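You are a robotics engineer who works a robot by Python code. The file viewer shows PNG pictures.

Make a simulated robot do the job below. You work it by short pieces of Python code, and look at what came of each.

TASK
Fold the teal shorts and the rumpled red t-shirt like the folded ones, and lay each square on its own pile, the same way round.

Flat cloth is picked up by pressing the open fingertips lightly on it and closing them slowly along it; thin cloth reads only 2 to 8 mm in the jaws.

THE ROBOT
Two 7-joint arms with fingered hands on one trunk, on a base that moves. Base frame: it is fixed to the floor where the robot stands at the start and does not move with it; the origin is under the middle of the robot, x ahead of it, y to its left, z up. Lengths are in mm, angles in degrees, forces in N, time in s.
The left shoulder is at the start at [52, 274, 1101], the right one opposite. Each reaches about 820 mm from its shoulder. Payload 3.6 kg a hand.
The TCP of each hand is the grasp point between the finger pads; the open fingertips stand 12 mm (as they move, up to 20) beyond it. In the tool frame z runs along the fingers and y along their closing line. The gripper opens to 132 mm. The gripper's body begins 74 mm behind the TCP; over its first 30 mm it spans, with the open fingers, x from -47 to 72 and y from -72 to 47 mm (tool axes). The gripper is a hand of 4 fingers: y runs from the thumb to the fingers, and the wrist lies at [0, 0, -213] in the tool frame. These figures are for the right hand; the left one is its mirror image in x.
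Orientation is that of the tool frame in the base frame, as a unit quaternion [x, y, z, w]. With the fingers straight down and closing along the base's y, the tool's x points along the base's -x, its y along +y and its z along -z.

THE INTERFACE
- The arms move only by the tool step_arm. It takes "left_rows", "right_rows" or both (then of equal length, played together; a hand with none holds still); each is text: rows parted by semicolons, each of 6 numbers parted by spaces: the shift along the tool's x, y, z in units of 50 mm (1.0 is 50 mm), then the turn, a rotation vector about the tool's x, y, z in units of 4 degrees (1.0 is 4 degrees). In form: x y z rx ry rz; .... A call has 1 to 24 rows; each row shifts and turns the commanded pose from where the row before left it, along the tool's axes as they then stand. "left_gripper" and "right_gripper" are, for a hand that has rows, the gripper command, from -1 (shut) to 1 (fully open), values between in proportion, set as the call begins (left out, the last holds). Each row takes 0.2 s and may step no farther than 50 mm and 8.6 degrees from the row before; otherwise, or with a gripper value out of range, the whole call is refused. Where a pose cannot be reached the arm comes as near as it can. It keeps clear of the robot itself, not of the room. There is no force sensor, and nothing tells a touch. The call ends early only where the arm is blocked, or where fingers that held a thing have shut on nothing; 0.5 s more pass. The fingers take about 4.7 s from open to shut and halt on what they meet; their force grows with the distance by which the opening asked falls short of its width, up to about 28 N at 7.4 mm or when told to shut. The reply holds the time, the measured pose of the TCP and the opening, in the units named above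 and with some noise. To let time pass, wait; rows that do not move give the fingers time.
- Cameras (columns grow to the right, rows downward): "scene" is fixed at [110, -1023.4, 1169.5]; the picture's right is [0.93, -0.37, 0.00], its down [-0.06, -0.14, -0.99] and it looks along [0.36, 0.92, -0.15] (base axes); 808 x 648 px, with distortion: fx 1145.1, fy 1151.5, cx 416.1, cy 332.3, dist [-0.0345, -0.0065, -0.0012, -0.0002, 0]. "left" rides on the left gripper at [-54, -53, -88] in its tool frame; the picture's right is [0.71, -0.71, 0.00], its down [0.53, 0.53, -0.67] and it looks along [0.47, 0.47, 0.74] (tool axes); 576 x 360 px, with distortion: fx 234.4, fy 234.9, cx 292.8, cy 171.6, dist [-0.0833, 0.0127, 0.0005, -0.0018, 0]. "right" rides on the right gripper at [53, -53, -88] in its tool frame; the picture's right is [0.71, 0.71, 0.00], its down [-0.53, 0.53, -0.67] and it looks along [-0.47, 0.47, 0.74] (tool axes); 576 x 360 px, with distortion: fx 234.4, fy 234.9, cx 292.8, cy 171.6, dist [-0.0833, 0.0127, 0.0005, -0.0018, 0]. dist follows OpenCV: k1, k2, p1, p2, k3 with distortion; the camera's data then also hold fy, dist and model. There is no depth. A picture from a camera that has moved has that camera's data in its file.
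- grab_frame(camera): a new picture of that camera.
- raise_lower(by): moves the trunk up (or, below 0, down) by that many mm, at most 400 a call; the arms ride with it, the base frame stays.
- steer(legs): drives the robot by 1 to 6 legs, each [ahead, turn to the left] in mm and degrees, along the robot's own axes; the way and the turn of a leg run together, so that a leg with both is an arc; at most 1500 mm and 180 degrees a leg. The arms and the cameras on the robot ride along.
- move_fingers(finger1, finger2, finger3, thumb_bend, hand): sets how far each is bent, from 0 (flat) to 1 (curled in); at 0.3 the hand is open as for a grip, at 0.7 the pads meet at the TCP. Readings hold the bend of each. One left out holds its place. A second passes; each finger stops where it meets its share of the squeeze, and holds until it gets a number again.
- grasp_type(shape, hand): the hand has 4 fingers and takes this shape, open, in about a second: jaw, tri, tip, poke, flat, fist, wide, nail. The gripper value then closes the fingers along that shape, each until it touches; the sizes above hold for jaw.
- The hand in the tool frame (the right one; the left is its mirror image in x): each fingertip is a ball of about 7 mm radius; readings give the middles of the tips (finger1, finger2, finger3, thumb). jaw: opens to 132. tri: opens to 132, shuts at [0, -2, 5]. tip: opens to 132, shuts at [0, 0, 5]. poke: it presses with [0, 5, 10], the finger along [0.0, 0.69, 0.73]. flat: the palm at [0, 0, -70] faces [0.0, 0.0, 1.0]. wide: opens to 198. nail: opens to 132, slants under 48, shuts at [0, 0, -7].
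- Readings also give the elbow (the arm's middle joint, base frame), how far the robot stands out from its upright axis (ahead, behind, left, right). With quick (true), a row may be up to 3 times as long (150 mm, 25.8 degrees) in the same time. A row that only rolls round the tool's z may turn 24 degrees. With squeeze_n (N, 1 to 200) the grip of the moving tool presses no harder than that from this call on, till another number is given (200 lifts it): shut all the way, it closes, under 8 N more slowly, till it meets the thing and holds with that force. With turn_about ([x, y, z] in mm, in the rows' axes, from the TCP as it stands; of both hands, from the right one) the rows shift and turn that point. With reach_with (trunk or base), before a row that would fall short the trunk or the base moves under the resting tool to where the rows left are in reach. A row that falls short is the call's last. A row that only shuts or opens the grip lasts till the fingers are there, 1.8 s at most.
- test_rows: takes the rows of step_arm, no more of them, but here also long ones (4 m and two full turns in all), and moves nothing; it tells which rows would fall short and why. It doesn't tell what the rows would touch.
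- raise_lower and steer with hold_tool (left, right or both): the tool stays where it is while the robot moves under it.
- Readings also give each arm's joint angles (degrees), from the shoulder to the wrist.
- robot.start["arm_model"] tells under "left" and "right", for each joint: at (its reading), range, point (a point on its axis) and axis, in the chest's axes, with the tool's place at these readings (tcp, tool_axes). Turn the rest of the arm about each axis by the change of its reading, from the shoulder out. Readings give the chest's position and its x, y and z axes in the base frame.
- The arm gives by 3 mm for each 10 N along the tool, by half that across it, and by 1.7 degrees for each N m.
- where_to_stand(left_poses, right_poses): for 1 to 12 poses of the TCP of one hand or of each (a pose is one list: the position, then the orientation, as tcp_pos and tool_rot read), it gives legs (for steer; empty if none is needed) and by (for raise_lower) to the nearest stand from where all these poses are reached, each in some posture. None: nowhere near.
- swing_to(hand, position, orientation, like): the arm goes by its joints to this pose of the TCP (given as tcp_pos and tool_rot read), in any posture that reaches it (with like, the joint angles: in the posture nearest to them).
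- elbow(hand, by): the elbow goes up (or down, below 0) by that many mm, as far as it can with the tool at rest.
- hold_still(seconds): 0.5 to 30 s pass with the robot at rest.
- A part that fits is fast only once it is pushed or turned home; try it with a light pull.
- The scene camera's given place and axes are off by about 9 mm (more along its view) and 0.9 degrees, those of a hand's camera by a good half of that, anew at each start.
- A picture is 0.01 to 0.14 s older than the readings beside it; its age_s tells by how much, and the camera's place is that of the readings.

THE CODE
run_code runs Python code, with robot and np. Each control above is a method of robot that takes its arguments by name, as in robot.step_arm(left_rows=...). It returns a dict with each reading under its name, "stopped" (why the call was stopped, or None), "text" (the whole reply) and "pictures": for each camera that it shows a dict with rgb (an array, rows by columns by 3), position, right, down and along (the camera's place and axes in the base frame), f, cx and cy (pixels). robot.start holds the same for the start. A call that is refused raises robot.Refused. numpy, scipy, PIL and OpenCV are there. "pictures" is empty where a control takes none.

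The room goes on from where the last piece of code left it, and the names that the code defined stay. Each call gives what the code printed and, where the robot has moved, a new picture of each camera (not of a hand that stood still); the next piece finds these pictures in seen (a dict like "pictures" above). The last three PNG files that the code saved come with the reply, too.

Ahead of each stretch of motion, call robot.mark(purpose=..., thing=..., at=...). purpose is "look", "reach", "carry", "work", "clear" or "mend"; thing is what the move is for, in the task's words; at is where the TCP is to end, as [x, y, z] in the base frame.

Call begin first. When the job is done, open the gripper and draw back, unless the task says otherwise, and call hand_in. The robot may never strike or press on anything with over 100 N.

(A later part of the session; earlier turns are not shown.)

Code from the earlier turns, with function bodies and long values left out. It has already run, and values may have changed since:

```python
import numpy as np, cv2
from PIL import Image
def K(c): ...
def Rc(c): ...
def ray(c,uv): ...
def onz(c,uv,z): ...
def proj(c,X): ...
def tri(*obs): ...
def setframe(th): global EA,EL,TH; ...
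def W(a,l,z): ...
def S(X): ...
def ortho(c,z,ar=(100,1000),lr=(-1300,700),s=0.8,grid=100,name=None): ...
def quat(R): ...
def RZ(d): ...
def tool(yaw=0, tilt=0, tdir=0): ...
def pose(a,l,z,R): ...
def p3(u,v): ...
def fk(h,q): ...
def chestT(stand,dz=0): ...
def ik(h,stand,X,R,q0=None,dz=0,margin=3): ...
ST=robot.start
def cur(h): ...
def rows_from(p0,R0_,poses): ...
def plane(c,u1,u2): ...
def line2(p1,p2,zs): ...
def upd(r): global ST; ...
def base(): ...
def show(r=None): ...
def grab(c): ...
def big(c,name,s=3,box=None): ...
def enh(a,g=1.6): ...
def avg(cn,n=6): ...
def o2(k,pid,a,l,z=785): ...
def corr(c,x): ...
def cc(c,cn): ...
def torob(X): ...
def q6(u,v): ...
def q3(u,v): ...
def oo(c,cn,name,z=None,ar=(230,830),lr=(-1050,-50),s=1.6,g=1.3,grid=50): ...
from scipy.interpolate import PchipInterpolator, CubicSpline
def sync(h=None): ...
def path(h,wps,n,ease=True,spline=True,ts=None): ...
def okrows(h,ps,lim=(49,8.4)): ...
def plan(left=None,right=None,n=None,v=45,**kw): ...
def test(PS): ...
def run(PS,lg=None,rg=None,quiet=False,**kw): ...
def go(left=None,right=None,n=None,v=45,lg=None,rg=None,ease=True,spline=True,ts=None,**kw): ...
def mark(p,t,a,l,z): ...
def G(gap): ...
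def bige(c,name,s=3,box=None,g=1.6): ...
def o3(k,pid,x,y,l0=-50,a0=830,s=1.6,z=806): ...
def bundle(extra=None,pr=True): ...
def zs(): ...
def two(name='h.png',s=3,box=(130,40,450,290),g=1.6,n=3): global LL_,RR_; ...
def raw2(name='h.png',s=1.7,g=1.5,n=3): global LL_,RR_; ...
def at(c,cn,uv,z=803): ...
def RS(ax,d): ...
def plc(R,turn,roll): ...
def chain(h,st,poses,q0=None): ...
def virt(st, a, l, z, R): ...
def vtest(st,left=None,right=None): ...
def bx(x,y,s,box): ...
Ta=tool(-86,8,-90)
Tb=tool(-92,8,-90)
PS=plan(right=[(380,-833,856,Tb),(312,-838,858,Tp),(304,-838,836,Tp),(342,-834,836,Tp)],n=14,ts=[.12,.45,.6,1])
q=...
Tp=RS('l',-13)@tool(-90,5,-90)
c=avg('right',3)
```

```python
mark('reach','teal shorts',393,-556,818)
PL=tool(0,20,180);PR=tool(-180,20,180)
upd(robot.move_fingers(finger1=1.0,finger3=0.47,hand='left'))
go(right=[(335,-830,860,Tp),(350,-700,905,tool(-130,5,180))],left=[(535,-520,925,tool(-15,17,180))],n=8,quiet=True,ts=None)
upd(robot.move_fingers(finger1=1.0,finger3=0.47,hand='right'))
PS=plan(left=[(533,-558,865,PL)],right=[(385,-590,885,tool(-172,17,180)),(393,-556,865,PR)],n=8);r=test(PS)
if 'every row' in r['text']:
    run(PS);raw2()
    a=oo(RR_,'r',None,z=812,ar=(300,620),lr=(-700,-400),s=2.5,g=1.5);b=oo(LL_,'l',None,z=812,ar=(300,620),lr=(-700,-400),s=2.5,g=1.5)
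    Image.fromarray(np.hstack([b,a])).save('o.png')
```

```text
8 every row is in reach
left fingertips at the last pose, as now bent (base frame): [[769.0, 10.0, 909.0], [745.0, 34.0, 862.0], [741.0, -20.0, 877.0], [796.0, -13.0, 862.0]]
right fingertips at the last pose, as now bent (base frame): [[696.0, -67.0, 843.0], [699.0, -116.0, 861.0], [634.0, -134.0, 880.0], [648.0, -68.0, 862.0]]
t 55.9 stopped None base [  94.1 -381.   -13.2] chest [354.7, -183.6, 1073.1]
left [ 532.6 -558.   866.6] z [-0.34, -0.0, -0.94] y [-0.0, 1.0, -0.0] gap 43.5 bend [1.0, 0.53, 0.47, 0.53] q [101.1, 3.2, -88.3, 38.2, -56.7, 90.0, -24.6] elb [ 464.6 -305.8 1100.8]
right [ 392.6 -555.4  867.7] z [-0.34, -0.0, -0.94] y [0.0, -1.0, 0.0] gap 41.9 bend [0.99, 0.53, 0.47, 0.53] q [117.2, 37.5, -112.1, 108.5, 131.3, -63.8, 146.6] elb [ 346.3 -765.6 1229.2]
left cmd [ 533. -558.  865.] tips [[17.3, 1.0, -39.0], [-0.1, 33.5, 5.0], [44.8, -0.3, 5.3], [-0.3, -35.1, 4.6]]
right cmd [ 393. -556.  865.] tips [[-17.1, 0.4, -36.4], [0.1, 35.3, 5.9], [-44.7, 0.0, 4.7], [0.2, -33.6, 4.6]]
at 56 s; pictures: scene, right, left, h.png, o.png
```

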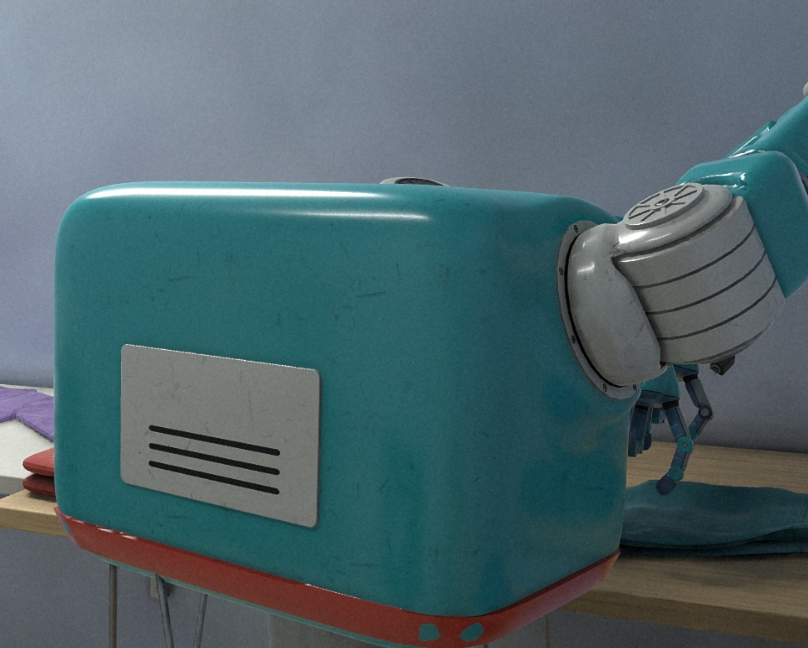

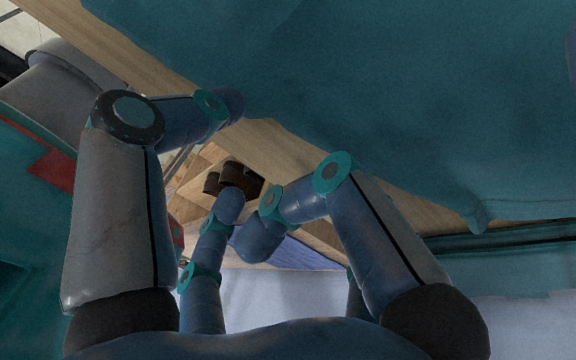

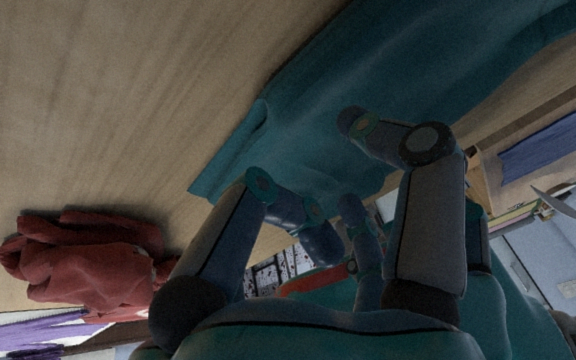

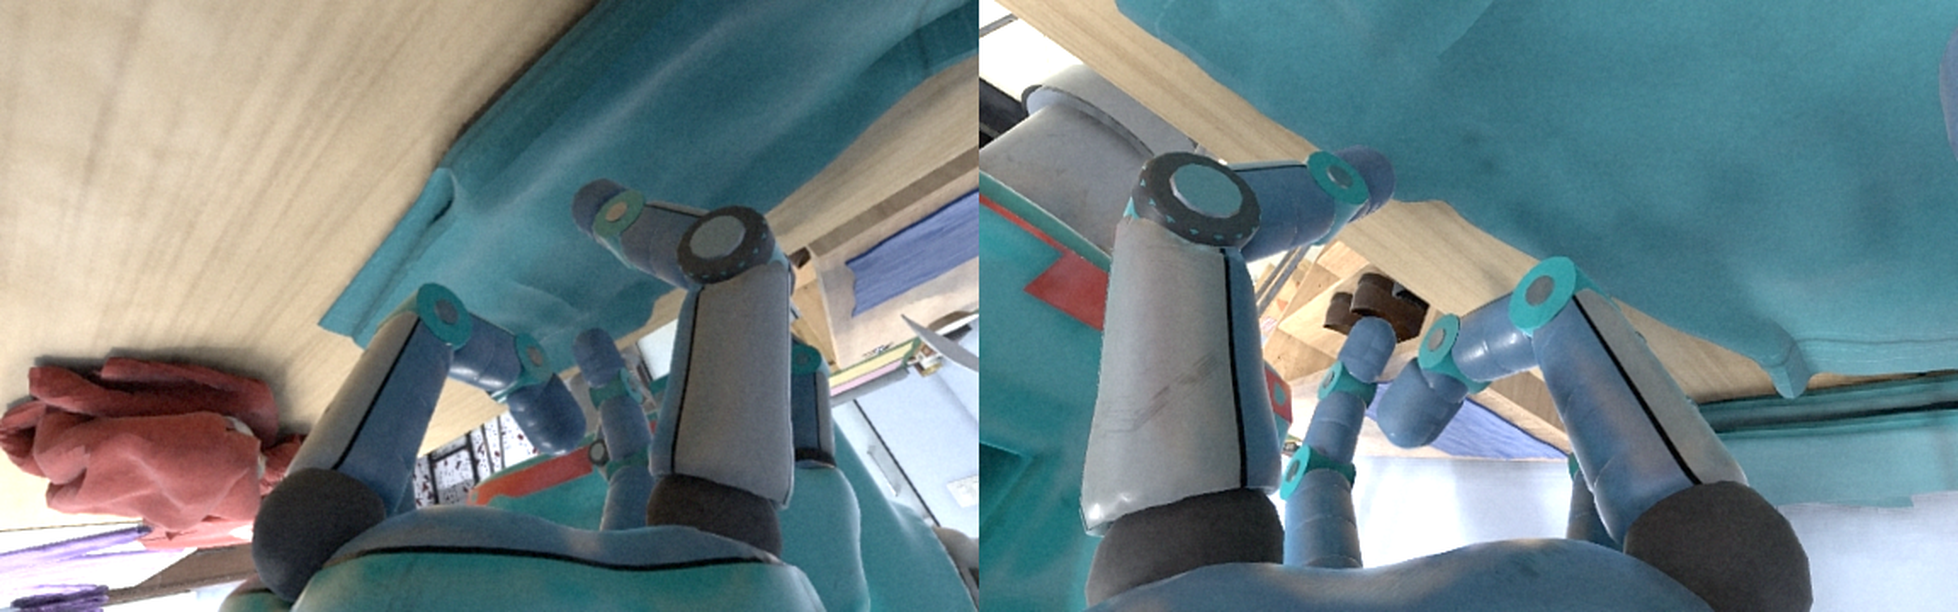

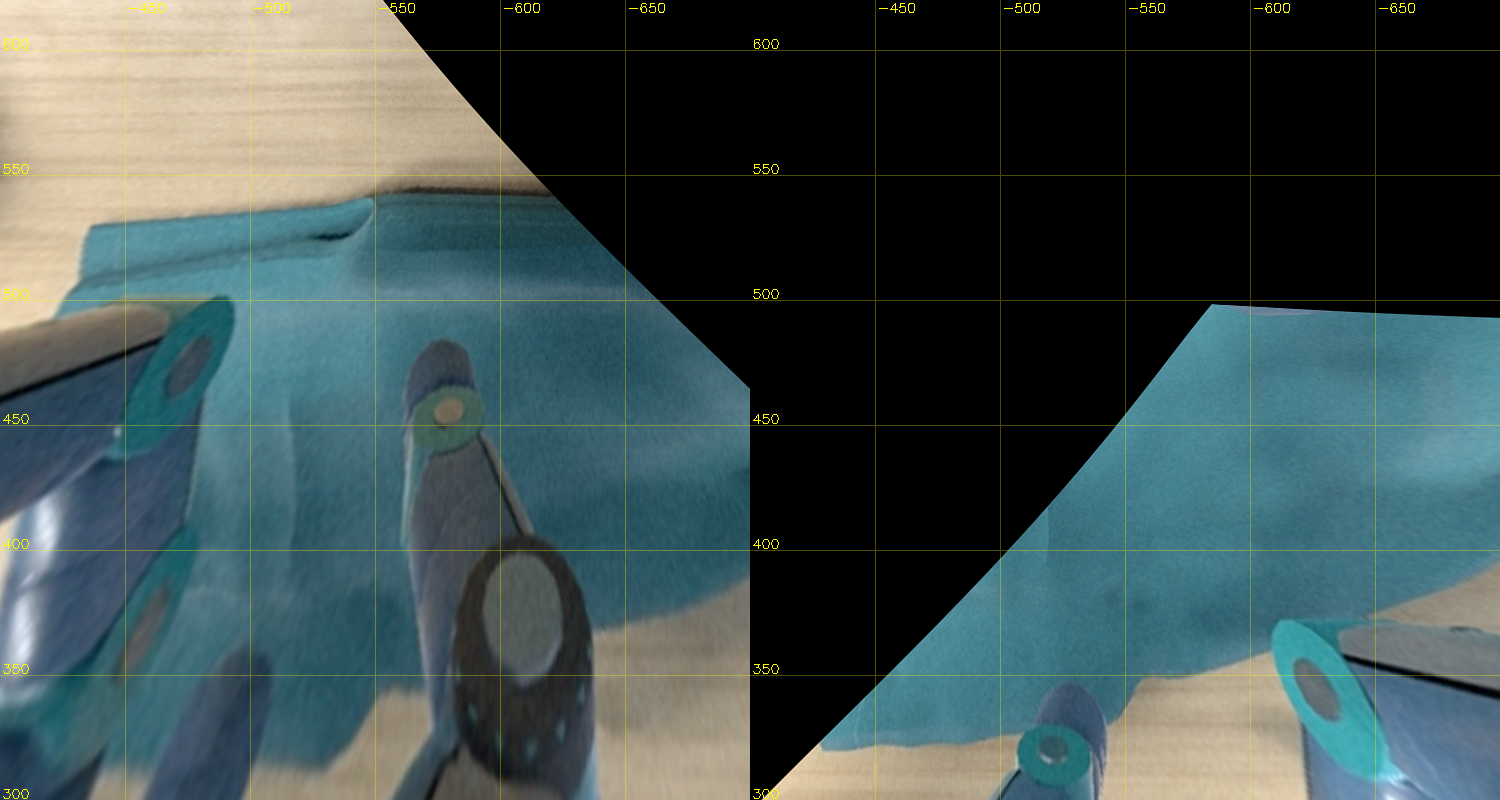

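```python
def intool(h,c,uv,y=0,ax=1):
    p,R=cur(h);o,d=ray(cc(c,h),uv);o=R.T@(o-p);d=R.T@d;return o+d*(y-o[ax])/d[ax]
print(intool('left',LL_,(444/1.7,316/1.7),-9),intool('left',LL_,(533/1.7,357/1.7),-8))
PS=plan(left=[(514,-558,835,PL),(513,-558,813,PL)],right=[(381,-557,835,PR),(380,-557,813,PR)],n=6);r=test(PS)
run(PS,quiet=True);zs();raw2()
```

```text
[-27.   -9.  -40.7] [ -2.4  -8.  -35.1]
6 every row is in reach
left fingertips at the last pose, as now bent (base frame): [[756.0, -5.0, 857.0], [731.0, 19.0, 810.0], [728.0, -35.0, 825.0], [782.0, -28.0, 810.0]]
right fingertips at the last pose, as now bent (base frame): [[663.0, -104.0, 856.0], [691.0, -126.0, 809.0], [636.0, -133.0, 825.0], [640.0, -79.0, 810.0]]
left cmd [ 513. -558.  813.] meas [ 512.8 -557.6  816.7] tipz [-39.    5.    5.3   4.6] tipy [ 33.5 -35.1] ballbottom [852.3 804.8 820.1 805.4] gap 43.7
right cmd [ 380. -557.  813.] meas [ 379.1 -557.5  817.3] tipz [-39.1   4.8   4.7   4.6] tipy [ 35.  -33.6] ballbottom [852.9 805.9 821.2 805.8] gap 43.3
at 57 s; pictures: scene, right, left, h.png
```

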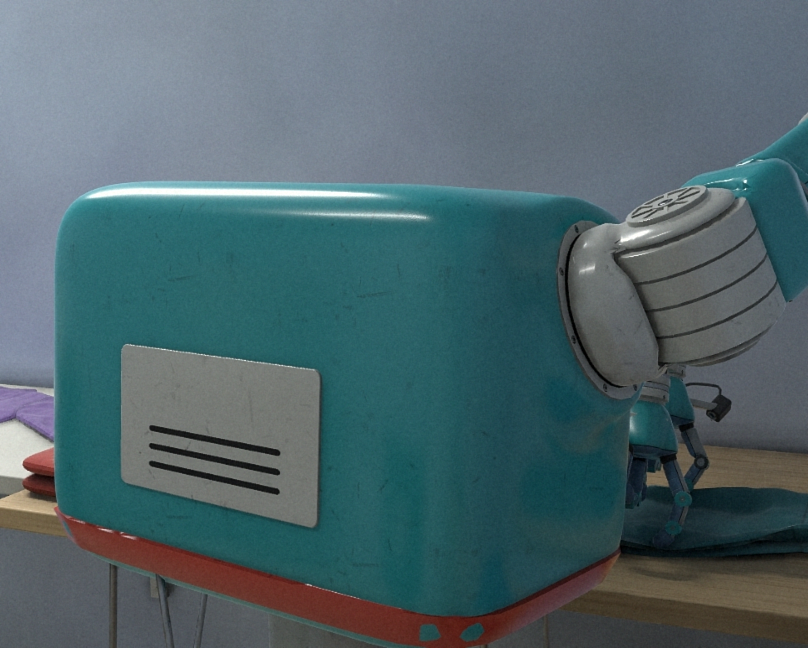

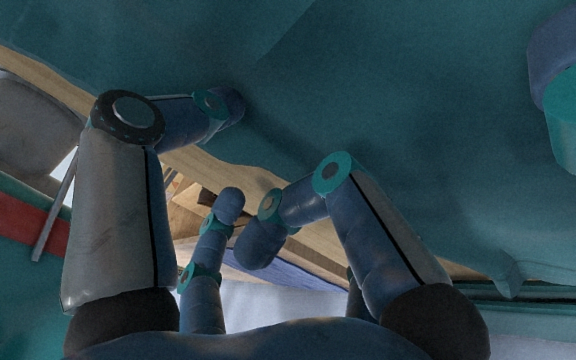

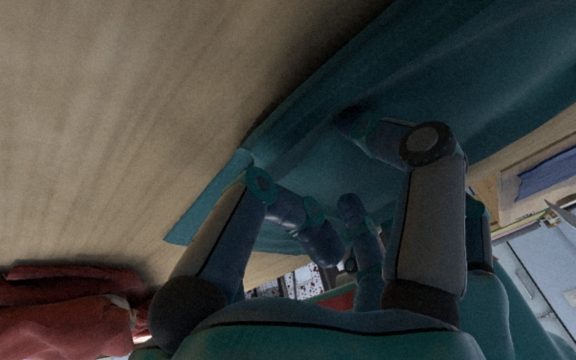

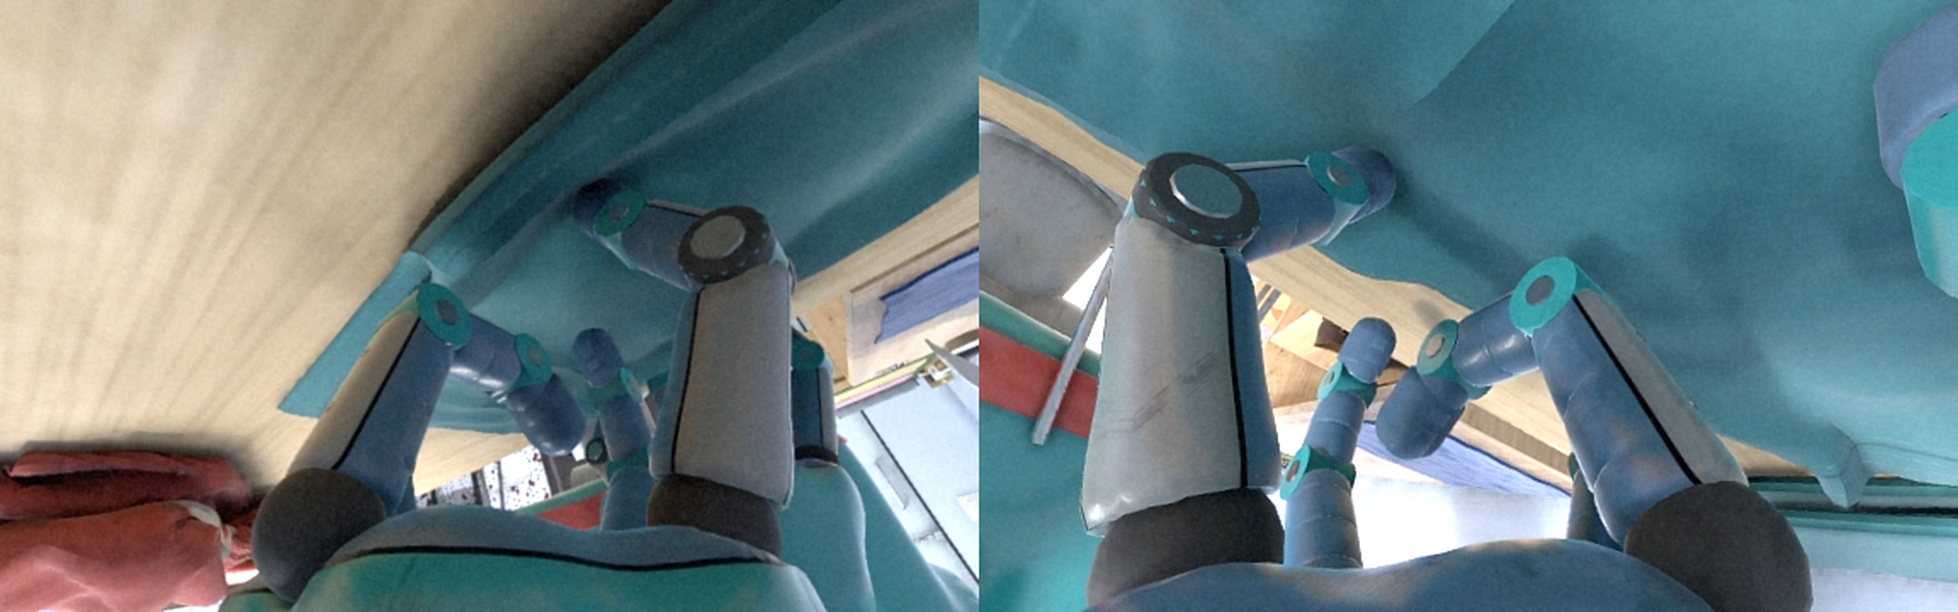

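```python
mark('work','teal shorts',380,-557,812)
go(left=[(513,-558,811.5,PL)],right=[(380,-557,811.5,PR)],n=1,quiet=True)
for b in (0.61,0.78):
    for h in ('right','left'): upd(robot.move_fingers(finger2=b,thumb_bend=b,hand=h))
    zs()
print(ST['left_bend'],ST['right_bend']);raw2()
```

```text
left cmd [ 513.  -558.   811.5] meas [ 512.7 -558.3  816.5] tipz [-39.    4.5   5.3   5.2] tipy [ 24.3 -22.7] ballbottom [852.1 805.3 819.8 804.8] gap 37.5
right cmd [ 380.  -557.   811.5] meas [ 379.4 -556.1  816.7] tipz [-39.1   4.3   4.7   5. ] tipy [ 21.4 -23.1] ballbottom [852.2 805.3 820.5 805.1] gap 37.7
left cmd [ 513.  -558.   811.5] meas [ 512.8 -558.8  815.9] tipz [-39.    4.8   5.3   3.3] tipy [14.1 -6. ] ballbottom [851.5 804.5 819.3 805.8] gap 31.4
right cmd [ 380.  -557.   811.5] meas [ 379.6 -556.8  815.5] tipz [-39.1   3.6   4.7   2.8] tipy [14.2 -5.1] ballbottom [851.1 805.  819.3 806. ] gap 30.7
[1.0, 0.66, 0.47, 0.68] [1.0, 0.67, 0.47, 0.68]
at 62 s; pictures: scene, right, left, h.png
```

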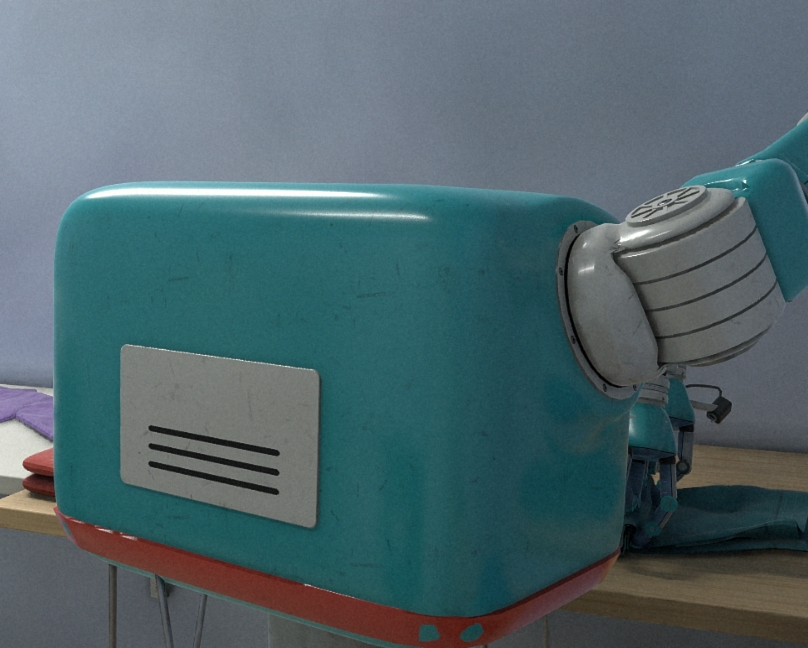

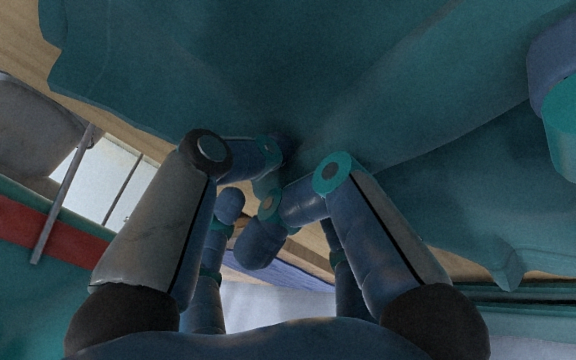

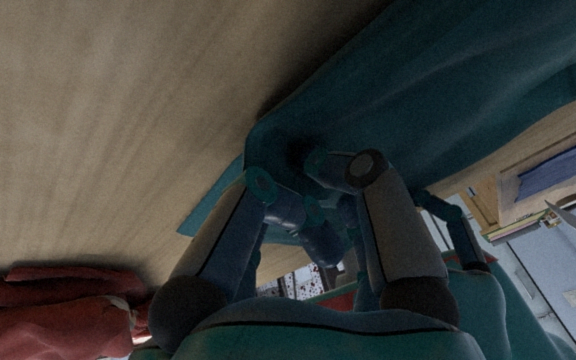

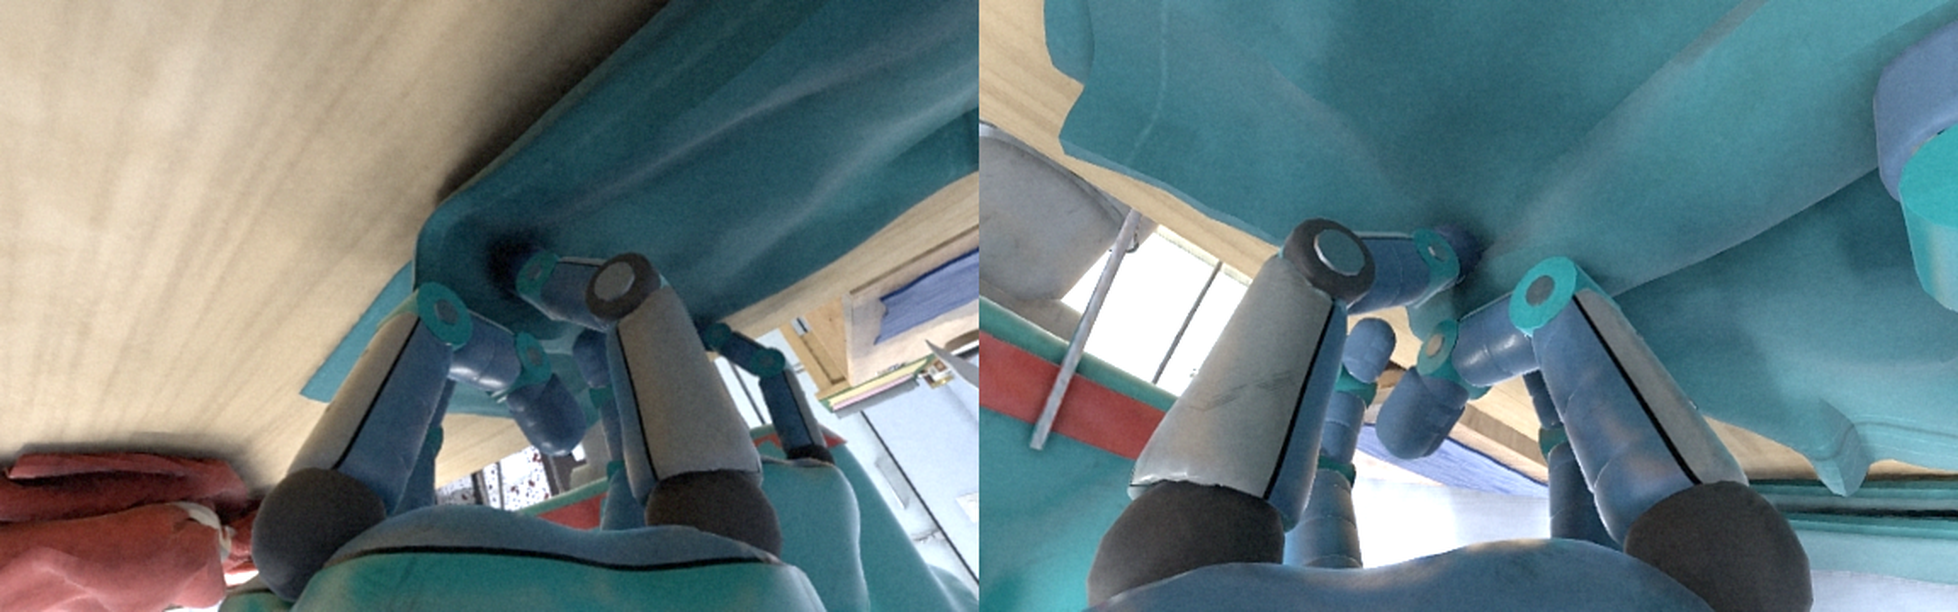

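```python
mark('carry','teal shorts',380,-557,1030)
go(left=[(513,-558,885,PL)],right=[(380,-557,885,PR)],n=6,quiet=True);zs();raw2()
SS=avg('scene',3);bige(SS,'s.png',5,box=(600,400,808,580),g=1.8)
```

```text
left cmd [ 513. -558.  885.] meas [ 512.8 -557.4  885.5] tipz [-39.    4.8   5.3   4.4] tipy [14.1 -5.9] ballbottom [921.1 874.1 888.9 874.3] gap 31.2
right cmd [ 380. -557.  885.] meas [ 379.  -557.1  887. ] tipz [-39.1   3.6   4.7   2.8] tipy [14.2 -5.1] ballbottom [922.6 876.4 891.  877.5] gap 30.8
at 64 s; pictures: scene, right, left, h.png, s.png
```

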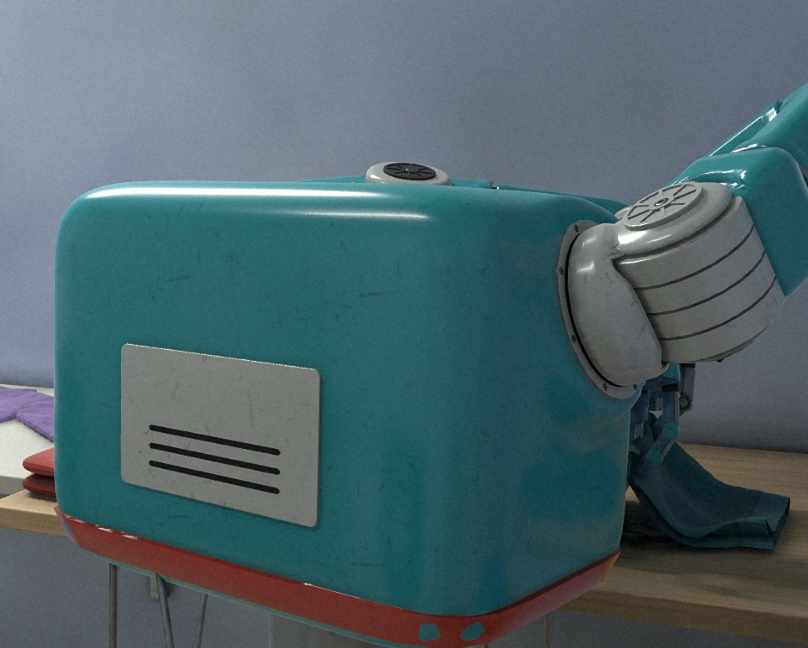

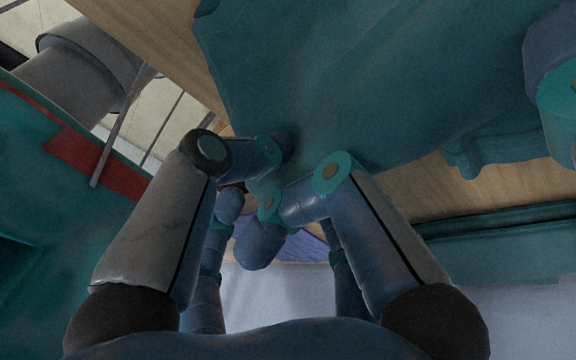

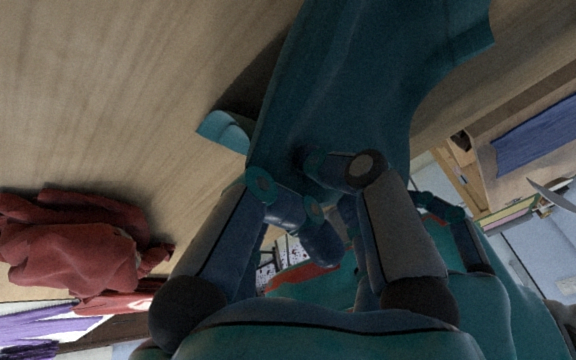

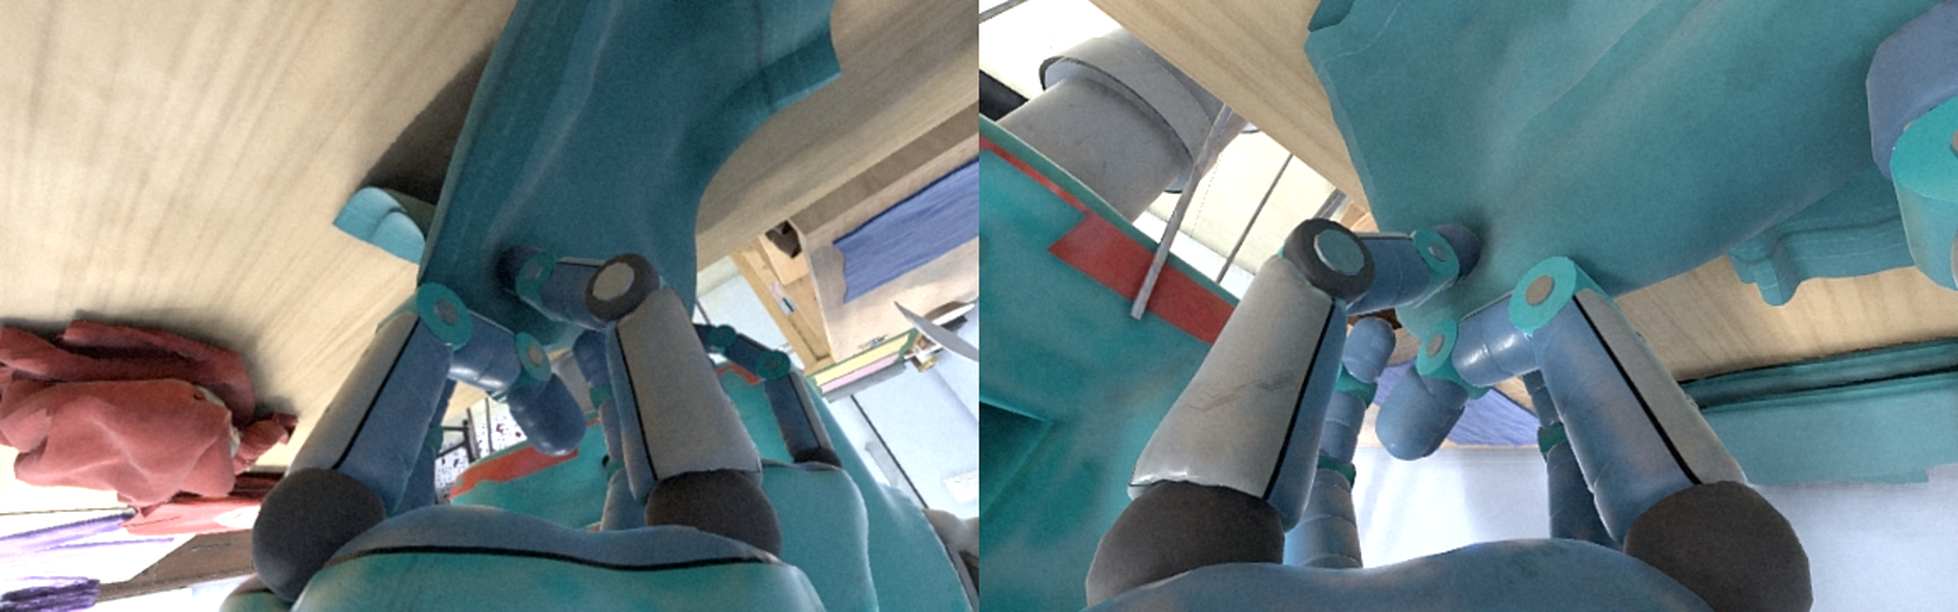

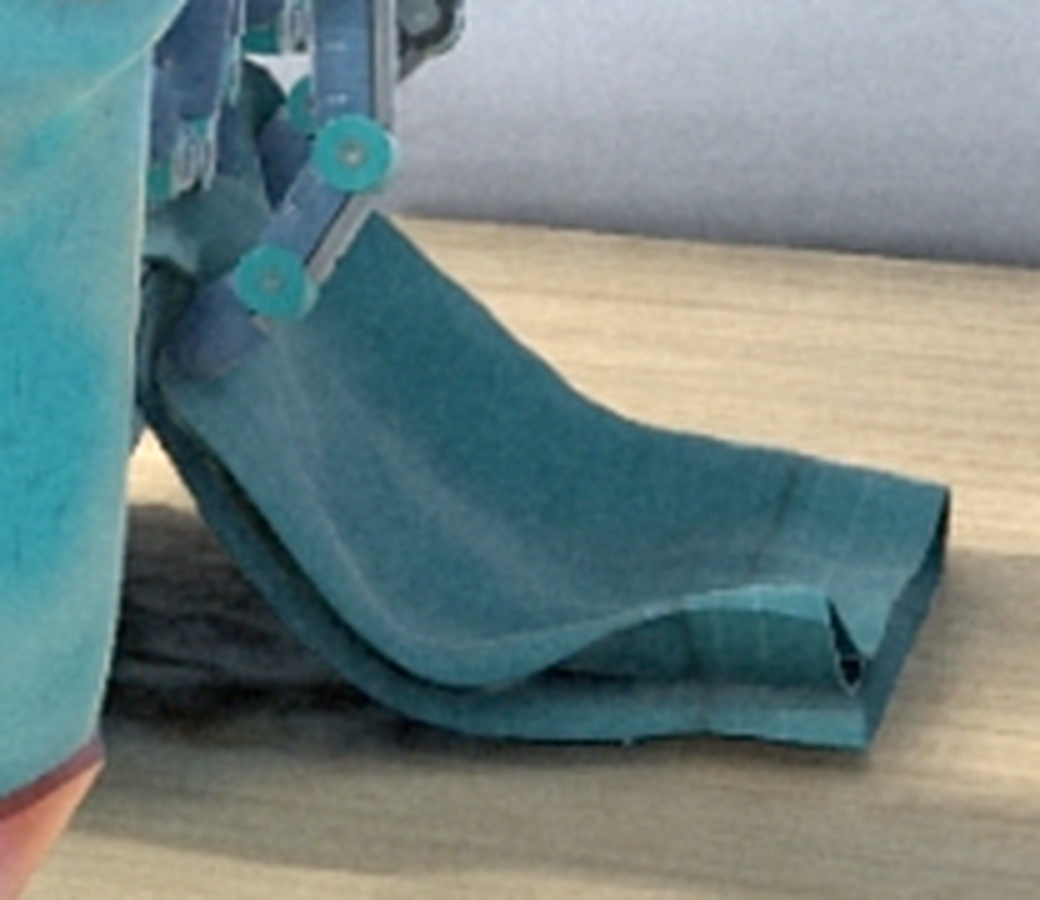

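```python
def simbase(legs,st=None,d=35):
    a,l,h=st or base();c=np.array([a,l])+d*np.array([np.cos(np.radians(h)),np.sin(np.radians(h))]);mr=1e9;ms=1e9
    poly=np.array([[x,-200] for x in np.linspace(-260,241,40)]+[[241,y] for y in np.linspace(-200,200,30)]+[[-260,y] for y in np.linspace(-200,200,30)])
    for w,t in legs:
        for i in range(40):
            h+=t/80;c=c+w/40*np.array([np.cos(np.radians(h)),np.sin(np.radians(h))]);h+=t/80
            R=RZ(h)[:2,:2];o=c-R@[d,0];Q=o+poly@R.T
            mr=min(mr,np.hypot(np.maximum(Q[:,0]-158,0),np.maximum(Q[:,1]+672,0)).min())
            ms=min(ms,258-(o+np.array([[105,143],[150,-80],[125,-125],[125,-50]])@R.T)[:,0].max())
    return (round(o[0]),round(o[1]),round(h,1)),'rack',round(mr),'shelf',round(ms)
for legs in [[[-53,-37]],[[-40,-14],[-35,-22]],[[-35,-12],[-40,-24]],[[-30,-10],[-50,-26]],[[-75,-36]],[[-85,-36]]]: print(legs,simbase(legs))
def pair(ca,cl,z,phi,tl,roll,hd=66.5):
    u=RZ(phi)@np.array([1.,0,0])
    def Rr(yaw): return RZ(phi)@RS('a',roll)@tool(yaw,tl,180)
    return (ca+hd*u[0],cl+hd*u[1],z,Rr(0)),(ca-hd*u[0],cl-hd*u[1],z,Rr(-180))
print(S(pair(0,0,0,90,25,-45)[0][3][:,2]*100),S(plc(tool(0,25,180),90,45)[:,2]*100))
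b=base()
for st in [(40,-327,-49),(36,-325,-52)]:
  for tl,r1,r2 in [(25,-50,-35),(30,-55,-40)]:
    W1=[pair(446,-557,1030,0,20,0),pair(470,-530,1030,40,20,-10)]
    W2=[pair(490,-895,1010,90,tl,r1),pair(420,-895,930,90,tl,(r1+r2)/2),pair(345,-895,855,90,tl,r2)]
    print(st,tl,r1,r2,vtest(b,left=[w[0] for w in W1]+[virt(st,*w[0]) for w in W2],right=[w[1] for w in W1]+[virt(st,*w[1]) for w in W2]))
```

```text
[[-53, -37]] ((61, -335, np.float64(-50.2)), 'rack', 14, 'shelf', 18)
[[-40, -14], [-35, -22]] ((41, -327, np.float64(-49.2)), 'rack', 21, 'shelf', 29)
[[-35, -12], [-40, -24]] ((41, -327, np.float64(-49.2)), 'rack', 21, 'shelf', 29)
[[-30, -10], [-50, -26]] ((37, -324, np.float64(-49.2)), 'rack', 21, 'shelf', 29)
[[-75, -36]] ((42, -324, np.float64(-49.2)), 'rack', 19, 'shelf', 29)
[[-85, -36]] ((34, -319, np.float64(-49.2)), 'rack', 21, 'shelf', 29)
[ 64.1 -42.3 -64.1] [ 64.1 -42.3 -64.1]
(40, -327, -49) 25 -50 -35 every row is in reach
(40, -327, -49) 30 -55 -40 every row is in reach
(36, -325, -52) 25 -50 -35 every row is in reach
(36, -325, -52) 30 -55 -40 every row is in reach
at 64 s; pictures: scene
```

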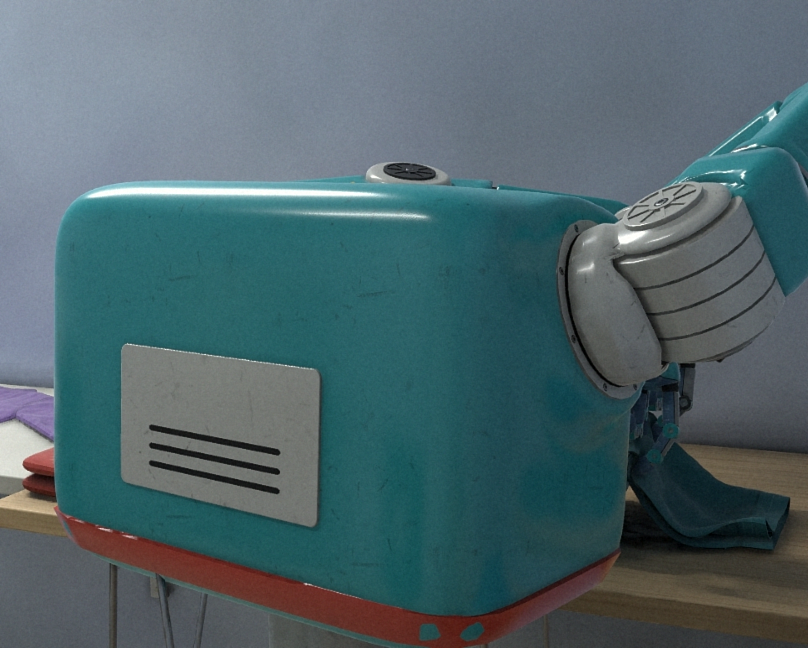

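```python
for legs in [[[-40,-13],[-60,-23]],[[-50,-14],[-45,-22]],[[-60,-16],[-40,-20]],[[-25,-11],[-60,-10],[-8,-16]],[[-70,-19],[-30,-18]]]: print(legs,simbase(legs))
for st in [(22,-317,-50)]:
  for tl,r1,r2 in [(25,-55,-40),(30,-55,-40)]:
    W1=[pair(446,-557,1030,0,20,0),pair(470,-530,1030,40,20,-10)]
    W2=[pair(490,-895,1010,90,tl,r1),pair(420,-895,930,90,tl,(r1+r2)/2),pair(345,-895,855,90,tl,r2)]
    print(st,tl,r1,r2,vtest(b,left=[w[0] for w in W1]+[virt(st,*w[0]) for w in W2],right=[w[1] for w in W1]+[virt(st,*w[1]) for w in W2]))
def pairplan(keys,n,ease=True,hd=66.5):
    K_=np.array(keys,float);d=np.r_[0,np.cumsum([max(np.linalg.norm(K_[i+1,:3]-K_[i,:3]),4*np.abs(K_[i+1,3:]-K_[i,3:]).max()) for i in range(len(K_)-1)])];d/=d[-1]
    u=np.arange(1,n+1)/n
    if ease: u=np.clip(0.45*u+0.55*(3*u**2-2*u**3),0,1)
    V=PchipInterpolator(d,K_)(u);Q=[pair(*v,hd=hd) for v in V]
    PS={h:[(W(*q[i][:3]),q[i][3]) for q in Q] for i,h in enumerate(('left','right'))}
    assert all(okrows(h,PS[h]) for h in PS),'too fast'
    return PS
PS=pairplan([(446.5,-557.5,885,0,20,0),(450,-555,1000,3,20,0),(480,-530,1040,45,20,-10)],14);r=test(PS)
if 'every row' in r['text']: run(PS,quiet=True);zs();raw2()
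```

```text
[[-40, -13], [-60, -23]] ((21, -313, np.float64(-49.2)), 'rack', 25, 'shelf', 29)
[[-50, -14], [-45, -22]] ((23, -318, np.float64(-49.2)), 'rack', 26, 'shelf', 29)
[[-60, -16], [-40, -20]] ((19, -316, np.float64(-49.2)), 'rack', 29, 'shelf', 30)
[[-25, -11], [-60, -10], [-8, -16]] ((24, -320, np.float64(-50.2)), 'rack', 29, 'shelf', 29)
[[-70, -19], [-30, -18]] ((19, -316, np.float64(-50.2)), 'rack', 29, 'shelf', 30)
(22, -317, -50) 25 -55 -40 every row is in reach
(22, -317, -50) 30 -55 -40 every row is in reach
14 every row is in reach
left fingertips at the last pose, as now bent (base frame): [[705.0, 55.0, 1083.0], [699.0, 56.0, 1034.0], [712.0, 14.0, 1052.0], [717.0, 57.0, 1039.0]]
right fingertips at the last pose, as now bent (base frame): [[709.0, -78.0, 1083.0], [730.0, -76.0, 1040.0], [716.0, -119.0, 1052.0], [712.0, -76.0, 1038.0]]
left cmd [ 527. -483. 1040.] meas [ 526.3 -482.7 1040.9] tipz [-39.    4.8   5.3   4.4] tipy [14.1 -5.9] ballbottom [1075.6 1027.2 1044.1 1030.8] gap 31.1
right cmd [ 433. -577. 1040.] meas [ 432.  -576.3 1041.1] tipz [-39.1   3.6   4.7   2.8] tipy [14.2 -5.1] ballbottom [1075.9 1033.  1044.8 1030.8] gap 30.7
at 69 s; pictures: scene, right, left, h.png
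```

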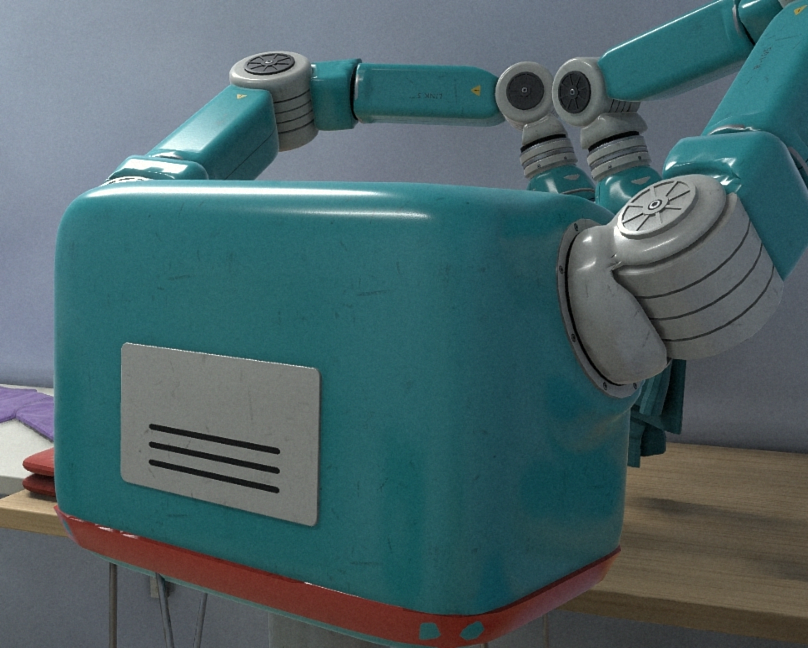

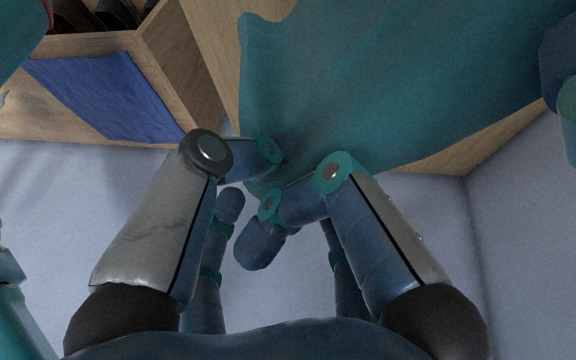

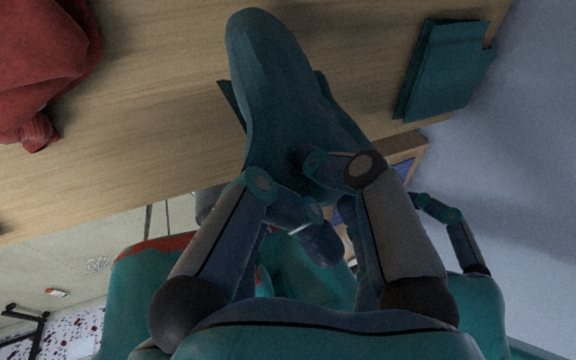

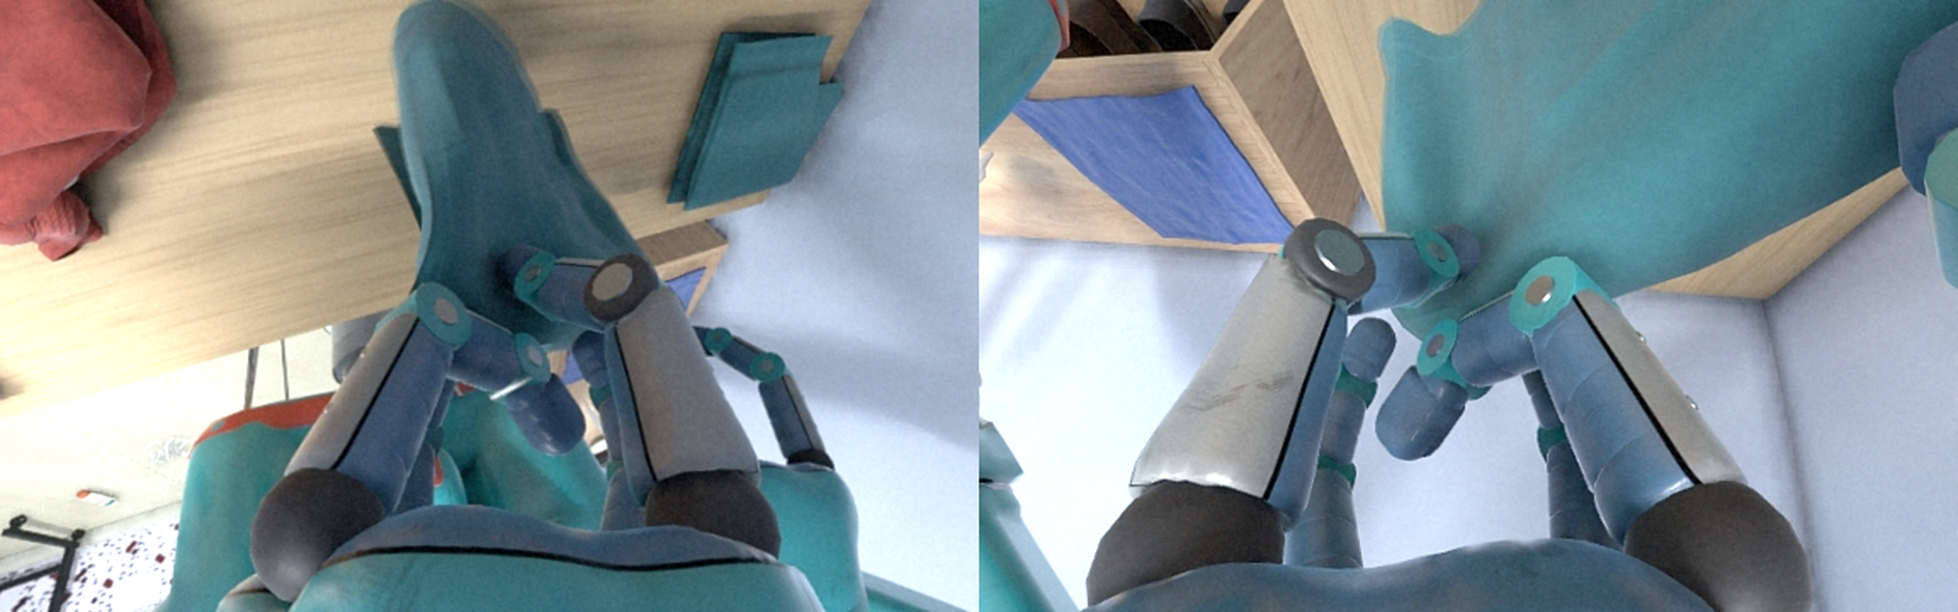

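```python
mark('carry','teal shorts',490,-962,1020)
r=upd(robot.steer(legs=[[-68,-19],[-28,-18]]));sync();show();raw2()
pl_,pr_=S(cur('left')[0]),S(cur('right')[0]);print((pl_+pr_)/2,np.degrees(np.arctan2(*(pl_-pr_)[[1,0]])))
```

```text
t 71.7 stopped None base [  28.8 -318.7  -50.7] chest [269.0, -194.7, 1073.9]
left [ 313.  -662.8 1041.3] z [-0.32, -0.21, -0.93] y [-0.13, 0.98, -0.17] gap 30.8 bend [1.0, 0.66, 0.47, 0.68] q [115.9, 42.9, -86.0, 90.1, -52.4, 67.6, 33.4] elb [ 500.9 -355.3 1240.1]
right [ 181.2 -680.2 1041.7] z [-0.32, -0.21, -0.93] y [0.13, -0.98, 0.17] gap 30.7 bend [1.0, 0.67, 0.47, 0.68] q [130.9, 39.1, -98.2, 99.9, 126.2, -96.1, 109.9] elb [ -16.1 -735.9 1302.1]
[ 247.1 -671.5 1041.5] 7.507838256351554
at 72 s; pictures: scene, right, left, h.png
```

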